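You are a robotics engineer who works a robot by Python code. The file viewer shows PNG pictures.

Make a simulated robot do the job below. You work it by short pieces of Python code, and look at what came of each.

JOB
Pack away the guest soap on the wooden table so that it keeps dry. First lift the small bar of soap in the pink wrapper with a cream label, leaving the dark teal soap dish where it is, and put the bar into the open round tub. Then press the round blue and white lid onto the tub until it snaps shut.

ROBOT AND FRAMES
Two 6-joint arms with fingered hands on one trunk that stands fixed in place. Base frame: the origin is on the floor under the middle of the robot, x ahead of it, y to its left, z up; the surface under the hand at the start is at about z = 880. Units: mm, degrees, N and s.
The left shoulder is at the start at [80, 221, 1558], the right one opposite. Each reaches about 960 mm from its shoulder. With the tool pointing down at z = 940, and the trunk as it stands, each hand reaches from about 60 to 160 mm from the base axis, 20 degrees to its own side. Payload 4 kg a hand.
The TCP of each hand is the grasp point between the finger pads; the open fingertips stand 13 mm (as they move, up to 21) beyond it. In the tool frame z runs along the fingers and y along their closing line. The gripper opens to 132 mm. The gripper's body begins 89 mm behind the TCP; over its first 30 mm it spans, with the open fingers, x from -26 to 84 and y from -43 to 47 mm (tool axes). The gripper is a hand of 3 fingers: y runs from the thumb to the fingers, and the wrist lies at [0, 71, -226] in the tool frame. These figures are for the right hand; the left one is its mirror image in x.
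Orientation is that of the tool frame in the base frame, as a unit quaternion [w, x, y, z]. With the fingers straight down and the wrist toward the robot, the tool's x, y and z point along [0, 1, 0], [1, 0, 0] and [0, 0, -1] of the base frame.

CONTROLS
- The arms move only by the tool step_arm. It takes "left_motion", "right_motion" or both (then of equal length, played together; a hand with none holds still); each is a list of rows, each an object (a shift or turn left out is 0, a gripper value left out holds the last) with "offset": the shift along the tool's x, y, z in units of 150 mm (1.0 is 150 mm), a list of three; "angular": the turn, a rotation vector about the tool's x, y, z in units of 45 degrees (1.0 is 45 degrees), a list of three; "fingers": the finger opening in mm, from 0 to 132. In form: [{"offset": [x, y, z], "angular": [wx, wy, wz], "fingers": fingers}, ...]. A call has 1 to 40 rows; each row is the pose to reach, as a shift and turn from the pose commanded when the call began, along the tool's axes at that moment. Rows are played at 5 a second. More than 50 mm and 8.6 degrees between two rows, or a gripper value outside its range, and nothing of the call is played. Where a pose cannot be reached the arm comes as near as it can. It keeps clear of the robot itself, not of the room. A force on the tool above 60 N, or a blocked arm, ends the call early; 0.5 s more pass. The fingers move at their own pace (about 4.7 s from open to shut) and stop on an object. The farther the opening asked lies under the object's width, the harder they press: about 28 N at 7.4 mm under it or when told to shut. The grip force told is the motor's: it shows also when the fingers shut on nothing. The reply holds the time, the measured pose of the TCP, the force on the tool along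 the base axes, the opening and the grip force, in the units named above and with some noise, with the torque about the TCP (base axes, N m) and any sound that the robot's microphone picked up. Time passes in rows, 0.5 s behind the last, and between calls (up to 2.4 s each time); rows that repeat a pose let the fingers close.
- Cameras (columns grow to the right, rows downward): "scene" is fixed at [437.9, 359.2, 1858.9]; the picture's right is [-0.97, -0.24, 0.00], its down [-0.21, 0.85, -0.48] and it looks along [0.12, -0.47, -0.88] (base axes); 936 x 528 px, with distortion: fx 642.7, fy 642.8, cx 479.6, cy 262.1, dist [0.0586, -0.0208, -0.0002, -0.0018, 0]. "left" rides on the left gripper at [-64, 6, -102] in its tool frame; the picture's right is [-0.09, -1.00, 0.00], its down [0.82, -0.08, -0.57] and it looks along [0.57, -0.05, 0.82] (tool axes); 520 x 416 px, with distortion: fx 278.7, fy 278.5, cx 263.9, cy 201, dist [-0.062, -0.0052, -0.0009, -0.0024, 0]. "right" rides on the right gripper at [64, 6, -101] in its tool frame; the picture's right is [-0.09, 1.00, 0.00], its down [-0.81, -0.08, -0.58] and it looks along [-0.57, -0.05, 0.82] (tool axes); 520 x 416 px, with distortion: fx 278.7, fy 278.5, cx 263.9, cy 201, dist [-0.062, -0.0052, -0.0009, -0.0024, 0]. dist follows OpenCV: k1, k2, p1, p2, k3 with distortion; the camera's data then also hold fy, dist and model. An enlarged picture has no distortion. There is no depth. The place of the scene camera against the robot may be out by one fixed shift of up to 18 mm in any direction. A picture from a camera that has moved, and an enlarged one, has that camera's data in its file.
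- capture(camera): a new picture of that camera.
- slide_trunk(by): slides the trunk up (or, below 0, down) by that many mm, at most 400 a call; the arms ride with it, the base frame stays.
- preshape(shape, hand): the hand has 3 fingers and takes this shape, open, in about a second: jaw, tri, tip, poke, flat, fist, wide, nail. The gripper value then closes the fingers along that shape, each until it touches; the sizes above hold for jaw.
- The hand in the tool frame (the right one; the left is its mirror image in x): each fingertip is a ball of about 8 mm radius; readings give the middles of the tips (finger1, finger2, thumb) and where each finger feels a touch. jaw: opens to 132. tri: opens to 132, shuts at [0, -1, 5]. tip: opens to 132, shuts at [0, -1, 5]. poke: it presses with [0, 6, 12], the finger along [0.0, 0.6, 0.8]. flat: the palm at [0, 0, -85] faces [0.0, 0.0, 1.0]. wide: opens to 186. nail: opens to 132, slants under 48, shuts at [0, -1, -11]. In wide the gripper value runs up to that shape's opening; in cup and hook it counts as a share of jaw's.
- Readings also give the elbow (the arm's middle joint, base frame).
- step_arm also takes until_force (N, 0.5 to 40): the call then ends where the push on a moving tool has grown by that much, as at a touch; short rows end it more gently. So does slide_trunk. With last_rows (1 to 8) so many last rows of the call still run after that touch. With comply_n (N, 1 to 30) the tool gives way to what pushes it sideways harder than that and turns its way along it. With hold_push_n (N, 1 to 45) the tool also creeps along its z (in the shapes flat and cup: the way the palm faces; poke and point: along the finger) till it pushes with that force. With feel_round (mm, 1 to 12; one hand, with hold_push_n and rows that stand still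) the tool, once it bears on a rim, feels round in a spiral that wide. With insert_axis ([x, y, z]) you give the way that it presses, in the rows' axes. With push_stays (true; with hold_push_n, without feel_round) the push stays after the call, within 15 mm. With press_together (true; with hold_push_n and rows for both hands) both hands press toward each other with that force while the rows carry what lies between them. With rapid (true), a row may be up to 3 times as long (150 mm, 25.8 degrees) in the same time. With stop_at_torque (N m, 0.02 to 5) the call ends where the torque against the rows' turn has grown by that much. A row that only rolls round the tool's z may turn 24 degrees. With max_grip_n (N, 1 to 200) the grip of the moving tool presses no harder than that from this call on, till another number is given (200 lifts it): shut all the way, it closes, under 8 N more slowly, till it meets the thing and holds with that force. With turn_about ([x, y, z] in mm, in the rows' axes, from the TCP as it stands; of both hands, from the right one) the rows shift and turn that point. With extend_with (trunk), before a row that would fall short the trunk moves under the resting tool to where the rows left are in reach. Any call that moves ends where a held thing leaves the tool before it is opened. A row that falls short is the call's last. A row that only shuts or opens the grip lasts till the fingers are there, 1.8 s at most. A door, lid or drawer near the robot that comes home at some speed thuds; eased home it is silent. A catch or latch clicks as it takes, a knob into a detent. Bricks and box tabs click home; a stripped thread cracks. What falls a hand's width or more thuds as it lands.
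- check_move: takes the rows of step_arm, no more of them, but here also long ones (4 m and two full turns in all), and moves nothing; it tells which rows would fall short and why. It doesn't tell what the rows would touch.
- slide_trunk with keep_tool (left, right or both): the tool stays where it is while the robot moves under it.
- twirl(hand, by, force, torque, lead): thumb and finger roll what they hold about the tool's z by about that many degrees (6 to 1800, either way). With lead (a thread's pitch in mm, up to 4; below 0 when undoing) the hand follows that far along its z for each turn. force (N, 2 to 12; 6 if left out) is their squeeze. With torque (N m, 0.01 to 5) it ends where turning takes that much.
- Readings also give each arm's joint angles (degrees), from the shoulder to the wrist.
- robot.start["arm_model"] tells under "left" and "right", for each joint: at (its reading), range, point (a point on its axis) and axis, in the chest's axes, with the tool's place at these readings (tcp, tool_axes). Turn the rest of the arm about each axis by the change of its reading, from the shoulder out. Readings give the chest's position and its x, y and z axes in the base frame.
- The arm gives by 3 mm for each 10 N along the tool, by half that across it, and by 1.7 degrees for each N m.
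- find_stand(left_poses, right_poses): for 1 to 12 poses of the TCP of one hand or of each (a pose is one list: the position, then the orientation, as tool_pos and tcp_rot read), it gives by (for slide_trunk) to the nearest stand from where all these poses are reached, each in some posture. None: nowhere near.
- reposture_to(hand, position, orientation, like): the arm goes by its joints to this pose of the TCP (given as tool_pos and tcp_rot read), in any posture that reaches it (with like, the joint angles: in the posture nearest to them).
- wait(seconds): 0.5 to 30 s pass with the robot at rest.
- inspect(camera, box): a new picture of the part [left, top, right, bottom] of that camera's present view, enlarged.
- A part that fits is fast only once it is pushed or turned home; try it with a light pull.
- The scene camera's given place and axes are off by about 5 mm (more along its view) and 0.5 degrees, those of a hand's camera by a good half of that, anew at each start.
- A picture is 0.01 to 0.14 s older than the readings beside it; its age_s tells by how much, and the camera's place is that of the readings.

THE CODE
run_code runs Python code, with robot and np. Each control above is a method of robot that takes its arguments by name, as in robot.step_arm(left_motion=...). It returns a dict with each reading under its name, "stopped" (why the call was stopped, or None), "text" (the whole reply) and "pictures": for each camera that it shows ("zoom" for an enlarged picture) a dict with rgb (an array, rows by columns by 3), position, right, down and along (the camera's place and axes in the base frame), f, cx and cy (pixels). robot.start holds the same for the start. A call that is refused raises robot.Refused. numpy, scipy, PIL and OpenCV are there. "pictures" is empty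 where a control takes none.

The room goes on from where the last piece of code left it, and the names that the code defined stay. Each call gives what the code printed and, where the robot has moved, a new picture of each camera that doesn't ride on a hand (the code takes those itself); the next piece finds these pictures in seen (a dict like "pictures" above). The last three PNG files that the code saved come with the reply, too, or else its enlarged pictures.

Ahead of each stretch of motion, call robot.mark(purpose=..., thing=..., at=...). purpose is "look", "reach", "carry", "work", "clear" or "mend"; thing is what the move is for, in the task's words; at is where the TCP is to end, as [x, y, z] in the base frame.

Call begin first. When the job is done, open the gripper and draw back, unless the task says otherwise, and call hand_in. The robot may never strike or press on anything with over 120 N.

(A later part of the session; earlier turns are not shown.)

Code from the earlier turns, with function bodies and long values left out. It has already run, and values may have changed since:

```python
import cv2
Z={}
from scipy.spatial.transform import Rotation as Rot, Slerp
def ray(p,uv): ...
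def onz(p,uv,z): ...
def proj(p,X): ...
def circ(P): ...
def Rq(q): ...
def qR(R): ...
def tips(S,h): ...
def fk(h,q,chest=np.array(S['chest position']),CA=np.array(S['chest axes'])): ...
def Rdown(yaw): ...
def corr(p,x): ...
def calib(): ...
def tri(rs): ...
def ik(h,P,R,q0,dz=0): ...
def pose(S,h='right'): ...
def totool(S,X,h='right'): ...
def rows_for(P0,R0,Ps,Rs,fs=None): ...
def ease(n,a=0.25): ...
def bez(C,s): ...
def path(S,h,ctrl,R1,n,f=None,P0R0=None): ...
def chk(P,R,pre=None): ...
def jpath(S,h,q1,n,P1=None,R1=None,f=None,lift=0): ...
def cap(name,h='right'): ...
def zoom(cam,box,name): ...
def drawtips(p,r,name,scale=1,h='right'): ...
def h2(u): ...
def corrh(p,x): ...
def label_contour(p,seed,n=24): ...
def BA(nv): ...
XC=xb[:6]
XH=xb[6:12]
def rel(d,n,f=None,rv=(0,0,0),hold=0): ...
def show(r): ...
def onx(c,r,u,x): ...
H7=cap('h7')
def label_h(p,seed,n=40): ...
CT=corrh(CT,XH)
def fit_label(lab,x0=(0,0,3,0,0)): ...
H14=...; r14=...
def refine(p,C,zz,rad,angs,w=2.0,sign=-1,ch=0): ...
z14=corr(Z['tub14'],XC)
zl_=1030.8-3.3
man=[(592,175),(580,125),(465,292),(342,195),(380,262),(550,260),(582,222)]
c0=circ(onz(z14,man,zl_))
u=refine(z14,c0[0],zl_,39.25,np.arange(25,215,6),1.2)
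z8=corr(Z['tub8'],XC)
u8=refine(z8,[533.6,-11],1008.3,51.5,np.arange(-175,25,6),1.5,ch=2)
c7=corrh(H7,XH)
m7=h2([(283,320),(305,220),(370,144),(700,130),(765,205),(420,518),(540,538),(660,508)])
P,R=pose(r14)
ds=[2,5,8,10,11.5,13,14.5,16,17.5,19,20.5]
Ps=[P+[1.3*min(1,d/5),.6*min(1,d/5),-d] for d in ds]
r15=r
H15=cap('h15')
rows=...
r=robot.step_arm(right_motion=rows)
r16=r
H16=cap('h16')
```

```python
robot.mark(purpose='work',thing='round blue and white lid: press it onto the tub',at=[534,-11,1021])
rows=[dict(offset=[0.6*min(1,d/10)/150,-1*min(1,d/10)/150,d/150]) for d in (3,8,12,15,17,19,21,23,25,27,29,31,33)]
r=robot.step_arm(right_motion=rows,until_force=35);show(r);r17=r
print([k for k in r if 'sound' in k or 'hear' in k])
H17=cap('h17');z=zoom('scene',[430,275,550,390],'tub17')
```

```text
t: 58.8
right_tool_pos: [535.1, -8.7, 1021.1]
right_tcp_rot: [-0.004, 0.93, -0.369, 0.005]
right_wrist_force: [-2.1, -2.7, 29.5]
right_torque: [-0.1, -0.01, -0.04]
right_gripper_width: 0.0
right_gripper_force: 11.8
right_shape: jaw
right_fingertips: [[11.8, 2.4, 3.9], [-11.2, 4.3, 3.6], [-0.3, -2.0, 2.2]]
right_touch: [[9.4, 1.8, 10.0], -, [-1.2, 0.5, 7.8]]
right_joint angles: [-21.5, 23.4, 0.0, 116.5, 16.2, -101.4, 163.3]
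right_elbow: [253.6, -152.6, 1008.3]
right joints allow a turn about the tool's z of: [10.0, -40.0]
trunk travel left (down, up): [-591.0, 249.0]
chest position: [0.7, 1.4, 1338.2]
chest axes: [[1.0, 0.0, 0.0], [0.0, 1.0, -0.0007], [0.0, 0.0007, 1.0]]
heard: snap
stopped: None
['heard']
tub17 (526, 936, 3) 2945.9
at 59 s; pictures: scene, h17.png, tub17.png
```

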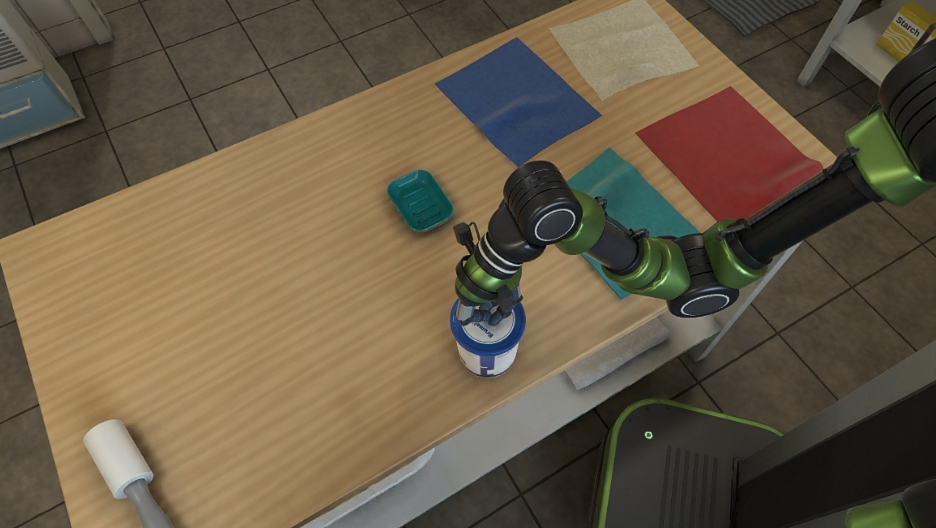

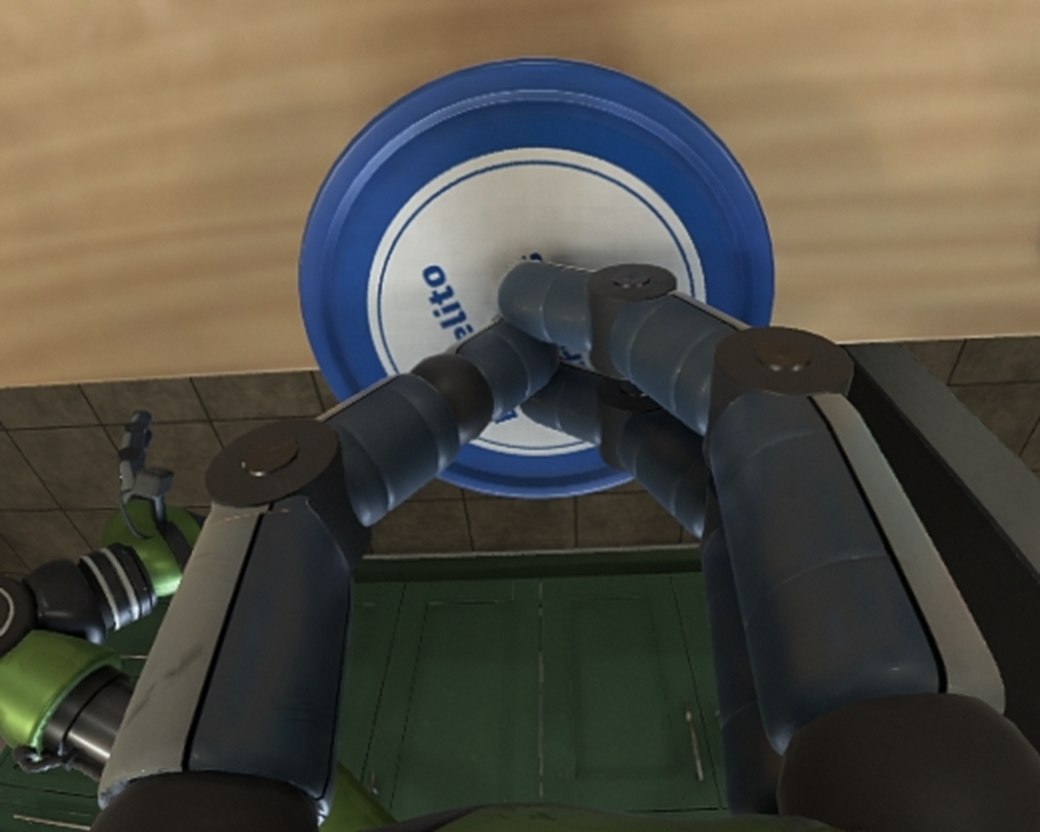

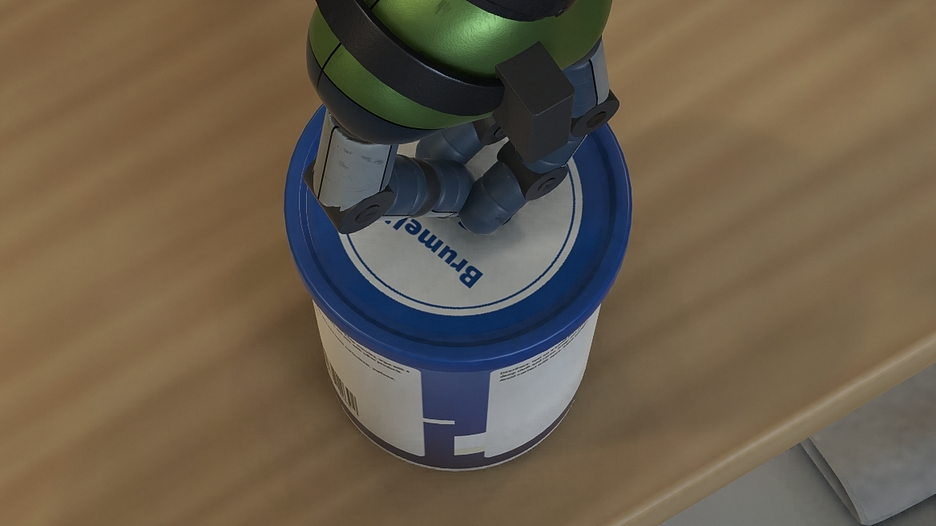

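```python
def lidfit(H,r,z0,angs):
    c=dict(CT);c['rgb']=H['rgb']
    C=[0,1]
    for w in (2.2,1.0):
        u=refine(c,C,z0,39.6 if w>2 else 39.25,angs,w);C=circ(onz(c,u,z0))[0]
    x,e=fit_label(u,(C[0],C[1],z0,0,0));P,R=pose(r)
    n=R.apply(Rot.from_rotvec(np.radians([x[3],x[4],0])).apply([0,0,1]))
    print(x,round(e,2),'base',P+R.apply(x[:3]),'tilt',np.degrees(n[:2]))
    return u
an=np.r_[np.arange(-112,76,4),184,187]
lidfit(H15,r15,3,an);lidfit(H16,r16,28.5,an);lidfit(H17,r17,11.5,np.r_[np.arange(-104,76,4),np.arange(165,200,4)])
for k,zz in (('tub15',1014),('tub16',1013),('tub17',1010)):
    p=corr(Z[k],XC);u=refine(p,[534.3,-10.8],zz,39.4,np.arange(45,195,6),1.3);print(k,circ(onz(p,u,zz)))
```

```text
[ 0.58 -0.19  2.37 -0.16  0.06] 0.02 base [ 534.45  -10.76 1014.63] tilt [-0.22 -0.22]
[ 1.01  1.11 30.17 -0.87 -1.21] 0.11 base [ 534.09  -11.24 1011.23] tilt [-1.43  0.3 ]
[ 0.28  1.06 12.47 -0.89 -0.66] 0.03 base [ 534.73   -9.62 1008.63] tilt [-0.39  0.02]
tub15 (array([534.5, -10.9]), np.float64(39.3), np.float64(0.02))
tub16 (array([533.8, -10.3]), np.float64(39.1), np.float64(0.02))
tub17 (array([534.7, -10.4]), np.float64(39.2), np.float64(0.02))
at 59 s; pictures: none, as the robot has not moved
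```

```python
robot.mark(purpose='work',thing='round blue and white lid: check with a light pull',at=[534,-10.5,1011])
rows=[dict(offset=[0,0,-d/150]) for d in (4,11,19,26)]+[dict(offset=[0,0,-30/150],fingers=120)]*4
r=robot.step_arm(right_motion=rows);show(r);r18=r
H18=cap('h18');z=zoom('scene',[430,275,550,390],'tub18')
u=lidfit(H18,r18,30,np.arange(0,360,5))
```

```text
t: 60.5
right_tool_pos: [535.1, -10.6, 1038.5]
right_tcp_rot: [-0.001, 0.93, -0.368, 0.0]
right_wrist_force: [0.8, -0.9, 0.8]
right_mean force: [-0.09, -0.17, 0.04]
right_torque: [0.01, 0.0, 0.02]
right_gripper_width: 118.2
right_gripper_force: 0.0
right_shape: jaw
right_fingertips: [[11.4, 67.4, 5.3], [-12.9, 68.1, 4.5], [-0.5, -68.0, 4.2]]
right_joint angles: [-21.4, 25.6, 0.0, 117.3, 16.6, -104.8, 164.4]
right_elbow: [261.8, -149.8, 1015.9]
right joints allow a turn about the tool's z of: [10.0, -40.0]
trunk travel left (down, up): [-591.0, 249.0]
chest position: [4.8, 0.2, 1337.8]
chest axes: [[1.0, 0.0, -0.003], [0.0, 1.0, -0.001], [0.003, 0.001, 1.0]]
stopped: None
tub18 (526, 936, 3) 2945.9
[-0.14  1.11 29.56 -0.1  -0.21] 0.02 base [ 534.26  -11.26 1008.94] tilt [-0.18  0.18]
at 61 s; pictures: scene, h18.png, tub18.png
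```

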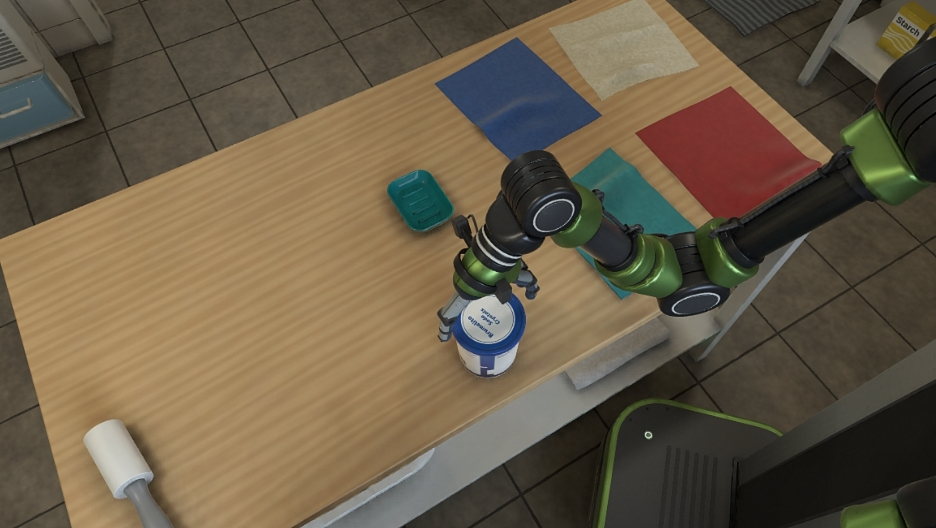

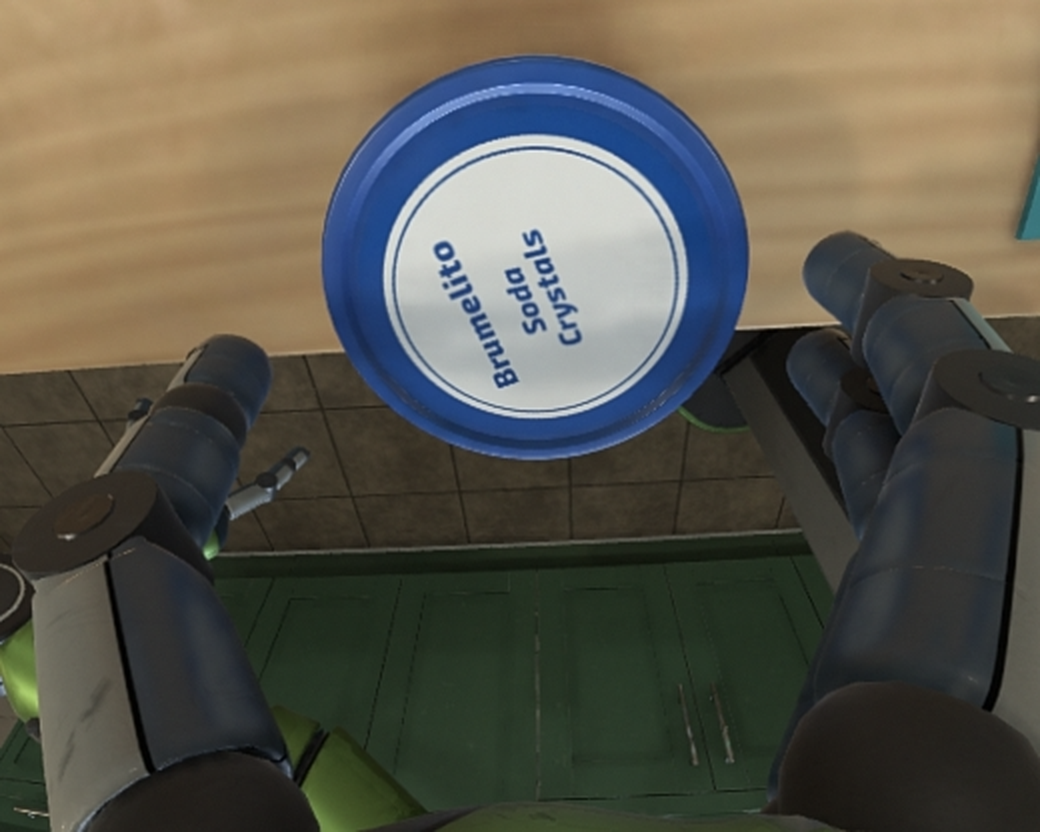

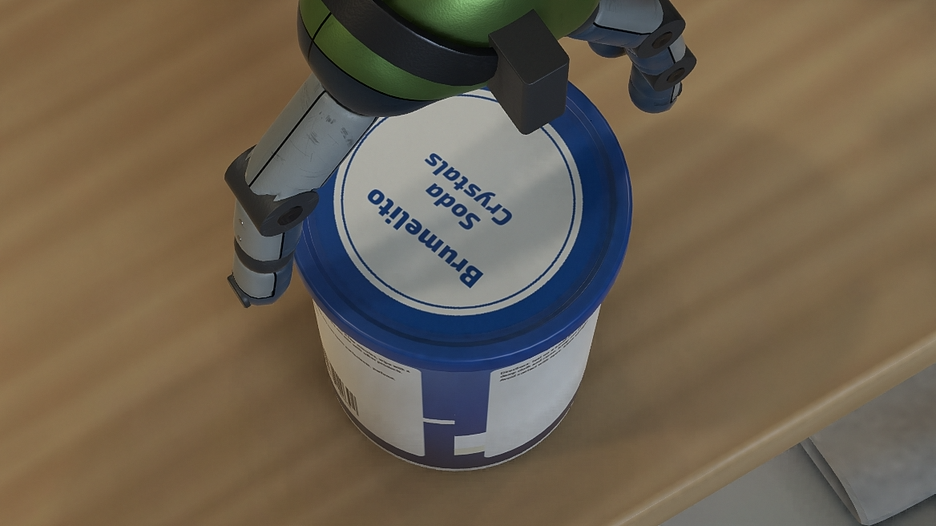

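```python
robot.mark(purpose='work',thing='round blue and white lid: check with a light pull',at=[534,-11,1016])
d=np.array([-.4,1.0,28.5])
rows=rel(d,5)+[dict(offset=(d/150).tolist(),fingers=96)]*2
r=robot.step_arm(right_motion=rows,max_grip_n=10);show(r)
if not r['stopped'] and 103<r['right_gripper_width']<111:
    r=robot.step_arm(right_motion=rel([0,0,-6],3,hold=3));show(r)
r19=r
H19=cap('h19');z=zoom('scene',[430,275,550,390],'tub19')
u=lidfit(H19,r19,1.3,np.arange(0,360,5))
a=Z['tub18']['rgb'][400:465,400:520];m=cv2.matchTemplate(Z['tub19']['rgb'][370:495,370:550],a,cv2.TM_CCOEFF_NORMED)
print('tub shift px',np.array(cv2.minMaxLoc(m)[3])-30,'expected for 6 mm',proj(z8,[545,35,901])-proj(z8,[545,35,895]))
```

```text
t: 63.0
right_tool_pos: [535.2, -9.1, 1010.8]
right_tcp_rot: [0.0, 0.93, -0.368, 0.0]
right_wrist_force: [-0.1, 0.9, -0.4]
right_mean force: [-0.03, 0.39, 0.11]
right_torque: [-0.01, 0.03, 0.03]
right_gripper_width: 106.2
right_gripper_force: 10.1
right_shape: jaw
right_fingertips: [[12.4, 60.7, 5.5], [-11.8, 61.0, 5.9], [-0.5, -60.9, 3.5]]
right_touch: [[11.4, 54.9, 5.7], [-10.2, 55.2, 6.6], [0.6, -54.8, 3.1]]
right_joint angles: [-21.4, 22.4, 0.0, 116.2, 16.3, -100.9, 163.1]
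right_elbow: [245.9, -157.7, 1001.9]
right joints allow a turn about the tool's z of: [10.0, -40.0]
trunk travel left (down, up): [-591.0, 249.0]
chest position: [4.9, 0.3, 1337.7]
chest axes: [[1.0, 0.0, -0.003], [0.0, 1.0, -0.0011], [0.003, 0.0011, 1.0]]
stopped: None
t: 64.3
right_tool_pos: [533.9, -10.9, 1016.1]
right_tcp_rot: [-0.001, 0.93, -0.368, 0.0]
right_wrist_force: [0.3, 0.2, -2.8]
right_mean force: [-0.01, -0.05, -2.82]
right_torque: [0.02, 0.02, -0.01]
right_gripper_width: 107.1
right_gripper_force: 9.9
right_shape: jaw
right_fingertips: [[12.1, 60.0, 6.4], [-11.8, 61.0, 5.9], [-0.5, -60.9, 3.5]]
right_touch: [[11.5, 54.5, 6.2], [-10.1, 54.3, 5.1], [1.3, -54.9, 2.2]]
right_joint angles: [-21.5, 22.9, 0.0, 116.6, 16.3, -101.6, 163.4]
right_elbow: [248.2, -153.4, 1005.9]
right joints allow a turn about the tool's z of: [10.0, -40.0]
trunk travel left (down, up): [-591.0, 249.0]
chest position: [5.1, 0.2, 1337.7]
chest axes: [[1.0, 0.0, -0.0032], [0.0, 1.0, -0.001], [0.0032, 0.001, 1.0]]
stopped: None
tub19 (526, 936, 3) 2945.9
[ 0.29 -0.5   1.97 -0.16  0.39] 0.03 base [ 534.46  -10.73 1014.13] tilt [ 0.22 -0.28]
tub shift px [-3 -5] expected for 6 mm [[-0.21 -5.97]]
at 64 s; pictures: scene, h19.png, tub19.png
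```

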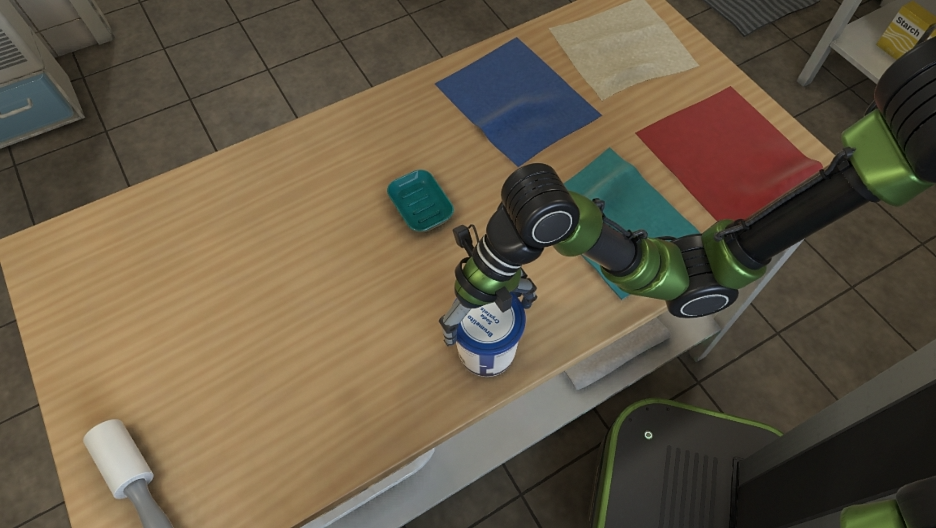

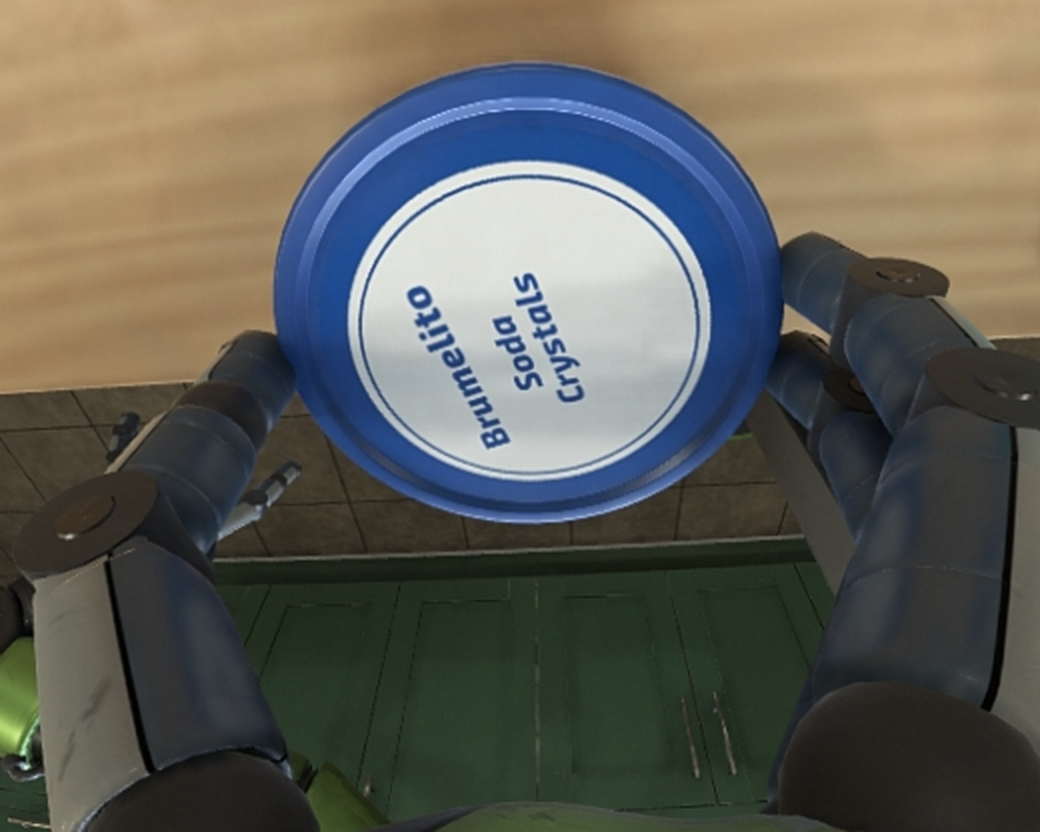

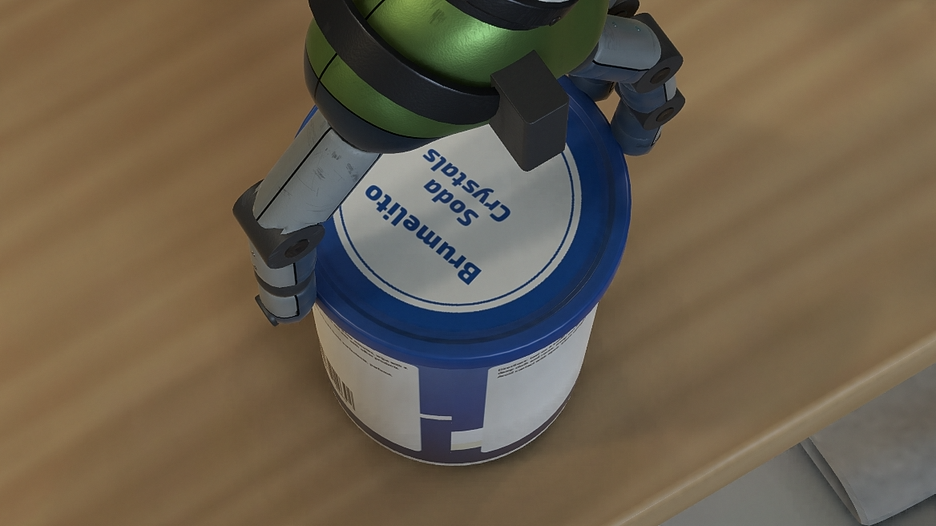

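```python
robot.mark(purpose='carry',thing='closed tub: set it back on the table',at=[534,-11,1010])
r=robot.step_arm(right_motion=rel([0,0,6.3],3));show(r);r20=r
P,R=pose(r20)
rr=[dict(fingers=132)]+path(r20,'right',[P+[0,0,70],P+[10,-20,85],[590,-150,1100]],None,11,132)
c=robot.check_move(right_motion=rr)['text'];print(c)
if c.startswith('every row') and r['right_wrist_force'][2]>-1.8:
    robot.mark(purpose='clear',thing='closed tub',at=[590,-150,1100])
    r=robot.step_arm(right_motion=rr);show(r)
    H21=cap('h21');z=zoom('scene',[430,275,550,390],'tub21')
    p=corr(z,XC);u=refine(p,[534.8,-10.8],1009,39.4,np.arange(0,360,6),1.5);print(circ(onz(p,u,1009)))
    z=zoom('scene',[370,155,470,245],'dish21')
```

```text
t: 65.3
right_tool_pos: [534.4, -10.7, 1010.1]
right_tcp_rot: [-0.001, 0.93, -0.368, 0.0]
right_wrist_force: [0.0, 1.3, 0.0]
right_torque: [0.01, 0.0, 0.04]
right_gripper_width: 107.1
right_gripper_force: 10.0
right_shape: jaw
right_fingertips: [[11.7, 61.4, 6.1], [-11.8, 61.0, 5.9], [0.0, -60.6, 5.3]]
right_touch: [[11.5, 54.5, 6.3], [-9.6, 56.0, 6.1], [1.3, -54.6, 3.2]]
right_joint angles: [-21.4, 22.3, 0.0, 116.4, 16.3, -100.8, 163.2]
right_elbow: [245.6, -158.3, 1005.8]
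right joints allow a turn about the tool's z of: [10.0, -40.0]
trunk travel left (down, up): [-591.0, 249.0]
chest position: [4.8, 0.2, 1337.8]
chest axes: [[1.0, 0.0, -0.0029], [0.0, 1.0, -0.0009], [0.0029, 0.0009, 1.0]]
stopped: None
every row is in reach
right fingertips at the last pose, as now bent (base frame): [[557.0, -202.0, 1093.0], [540.0, -185.0, 1093.0], [632.0, -104.0, 1095.0]]
t: 69.1
right_tool_pos: [590.5, -151.7, 1098.5]
right_tcp_rot: [-0.001, 0.93, -0.367, 0.0]
right_wrist_force: [0.0, -0.1, 0.3]
right_torque: [-0.03, 0.0, 0.01]
right_gripper_width: 132.0
right_gripper_force: 0.1
right_shape: jaw
right_fingertips: [[12.3, 74.2, 5.1], [-11.4, 74.0, 4.5], [0.1, -75.0, 4.6]]
right_joint angles: [-2.2, 35.3, 0.0, 113.4, 29.8, -114.4, 156.3]
right_elbow: [329.2, -208.7, 1051.4]
right joints allow a turn about the tool's z of: [20.0, 0.0]
trunk travel left (down, up): [-591.0, 249.0]
chest position: [5.2, -0.2, 1337.8]
chest axes: [[1.0, 0.0, -0.0033], [0.0, 1.0, -0.0007], [0.0033, 0.0007, 1.0]]
stopped: None
tub21 (526, 936, 3) 2945.9
(array([534.8, -10.5]), np.float64(39.3), np.float64(0.03))
dish21 (526, 936, 3) 3758.7
at 69 s; pictures: scene, h21.png, tub21.png, dish21.png
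```

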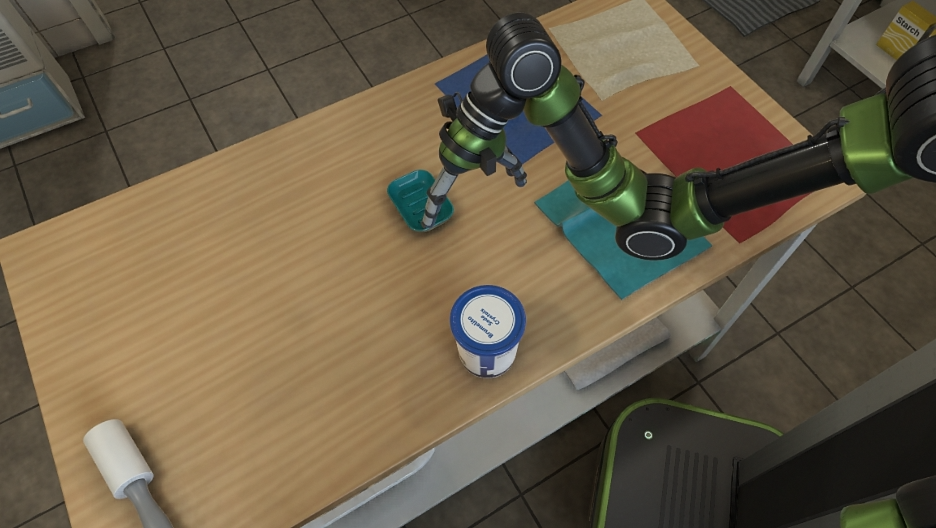

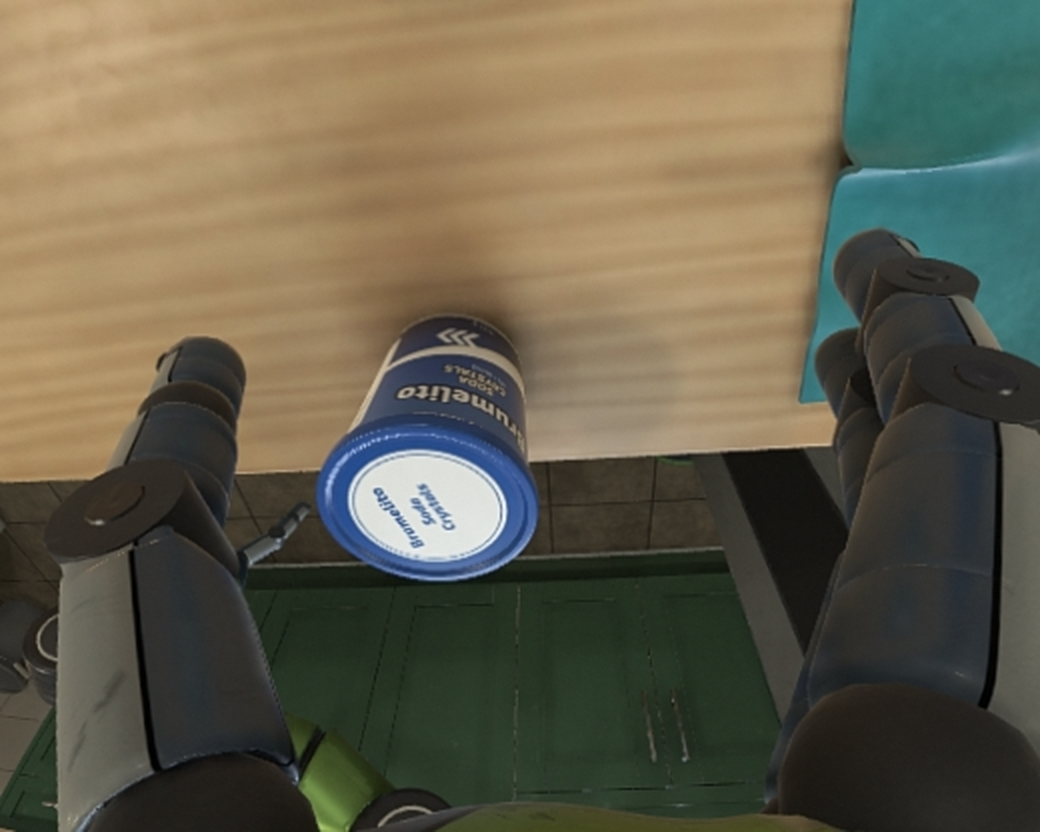

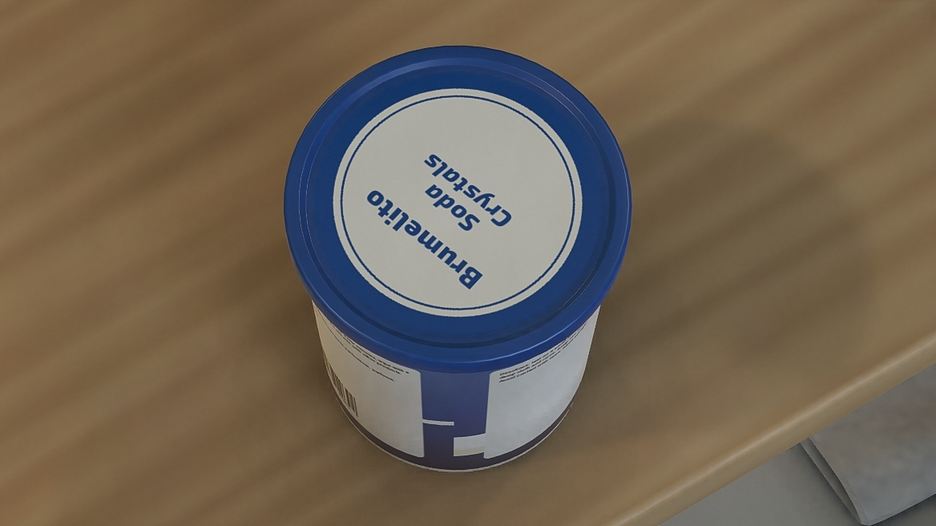

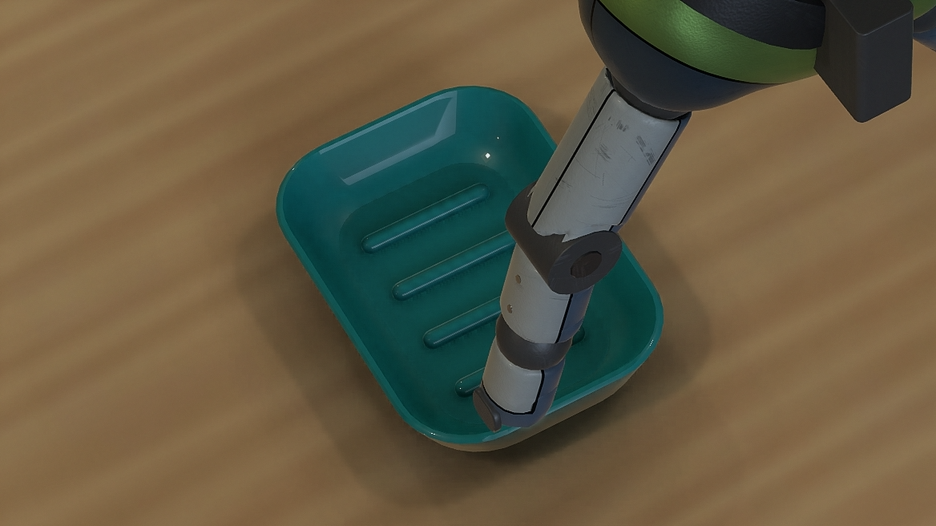

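Request:
hand_in()

```text
Handed in.
```

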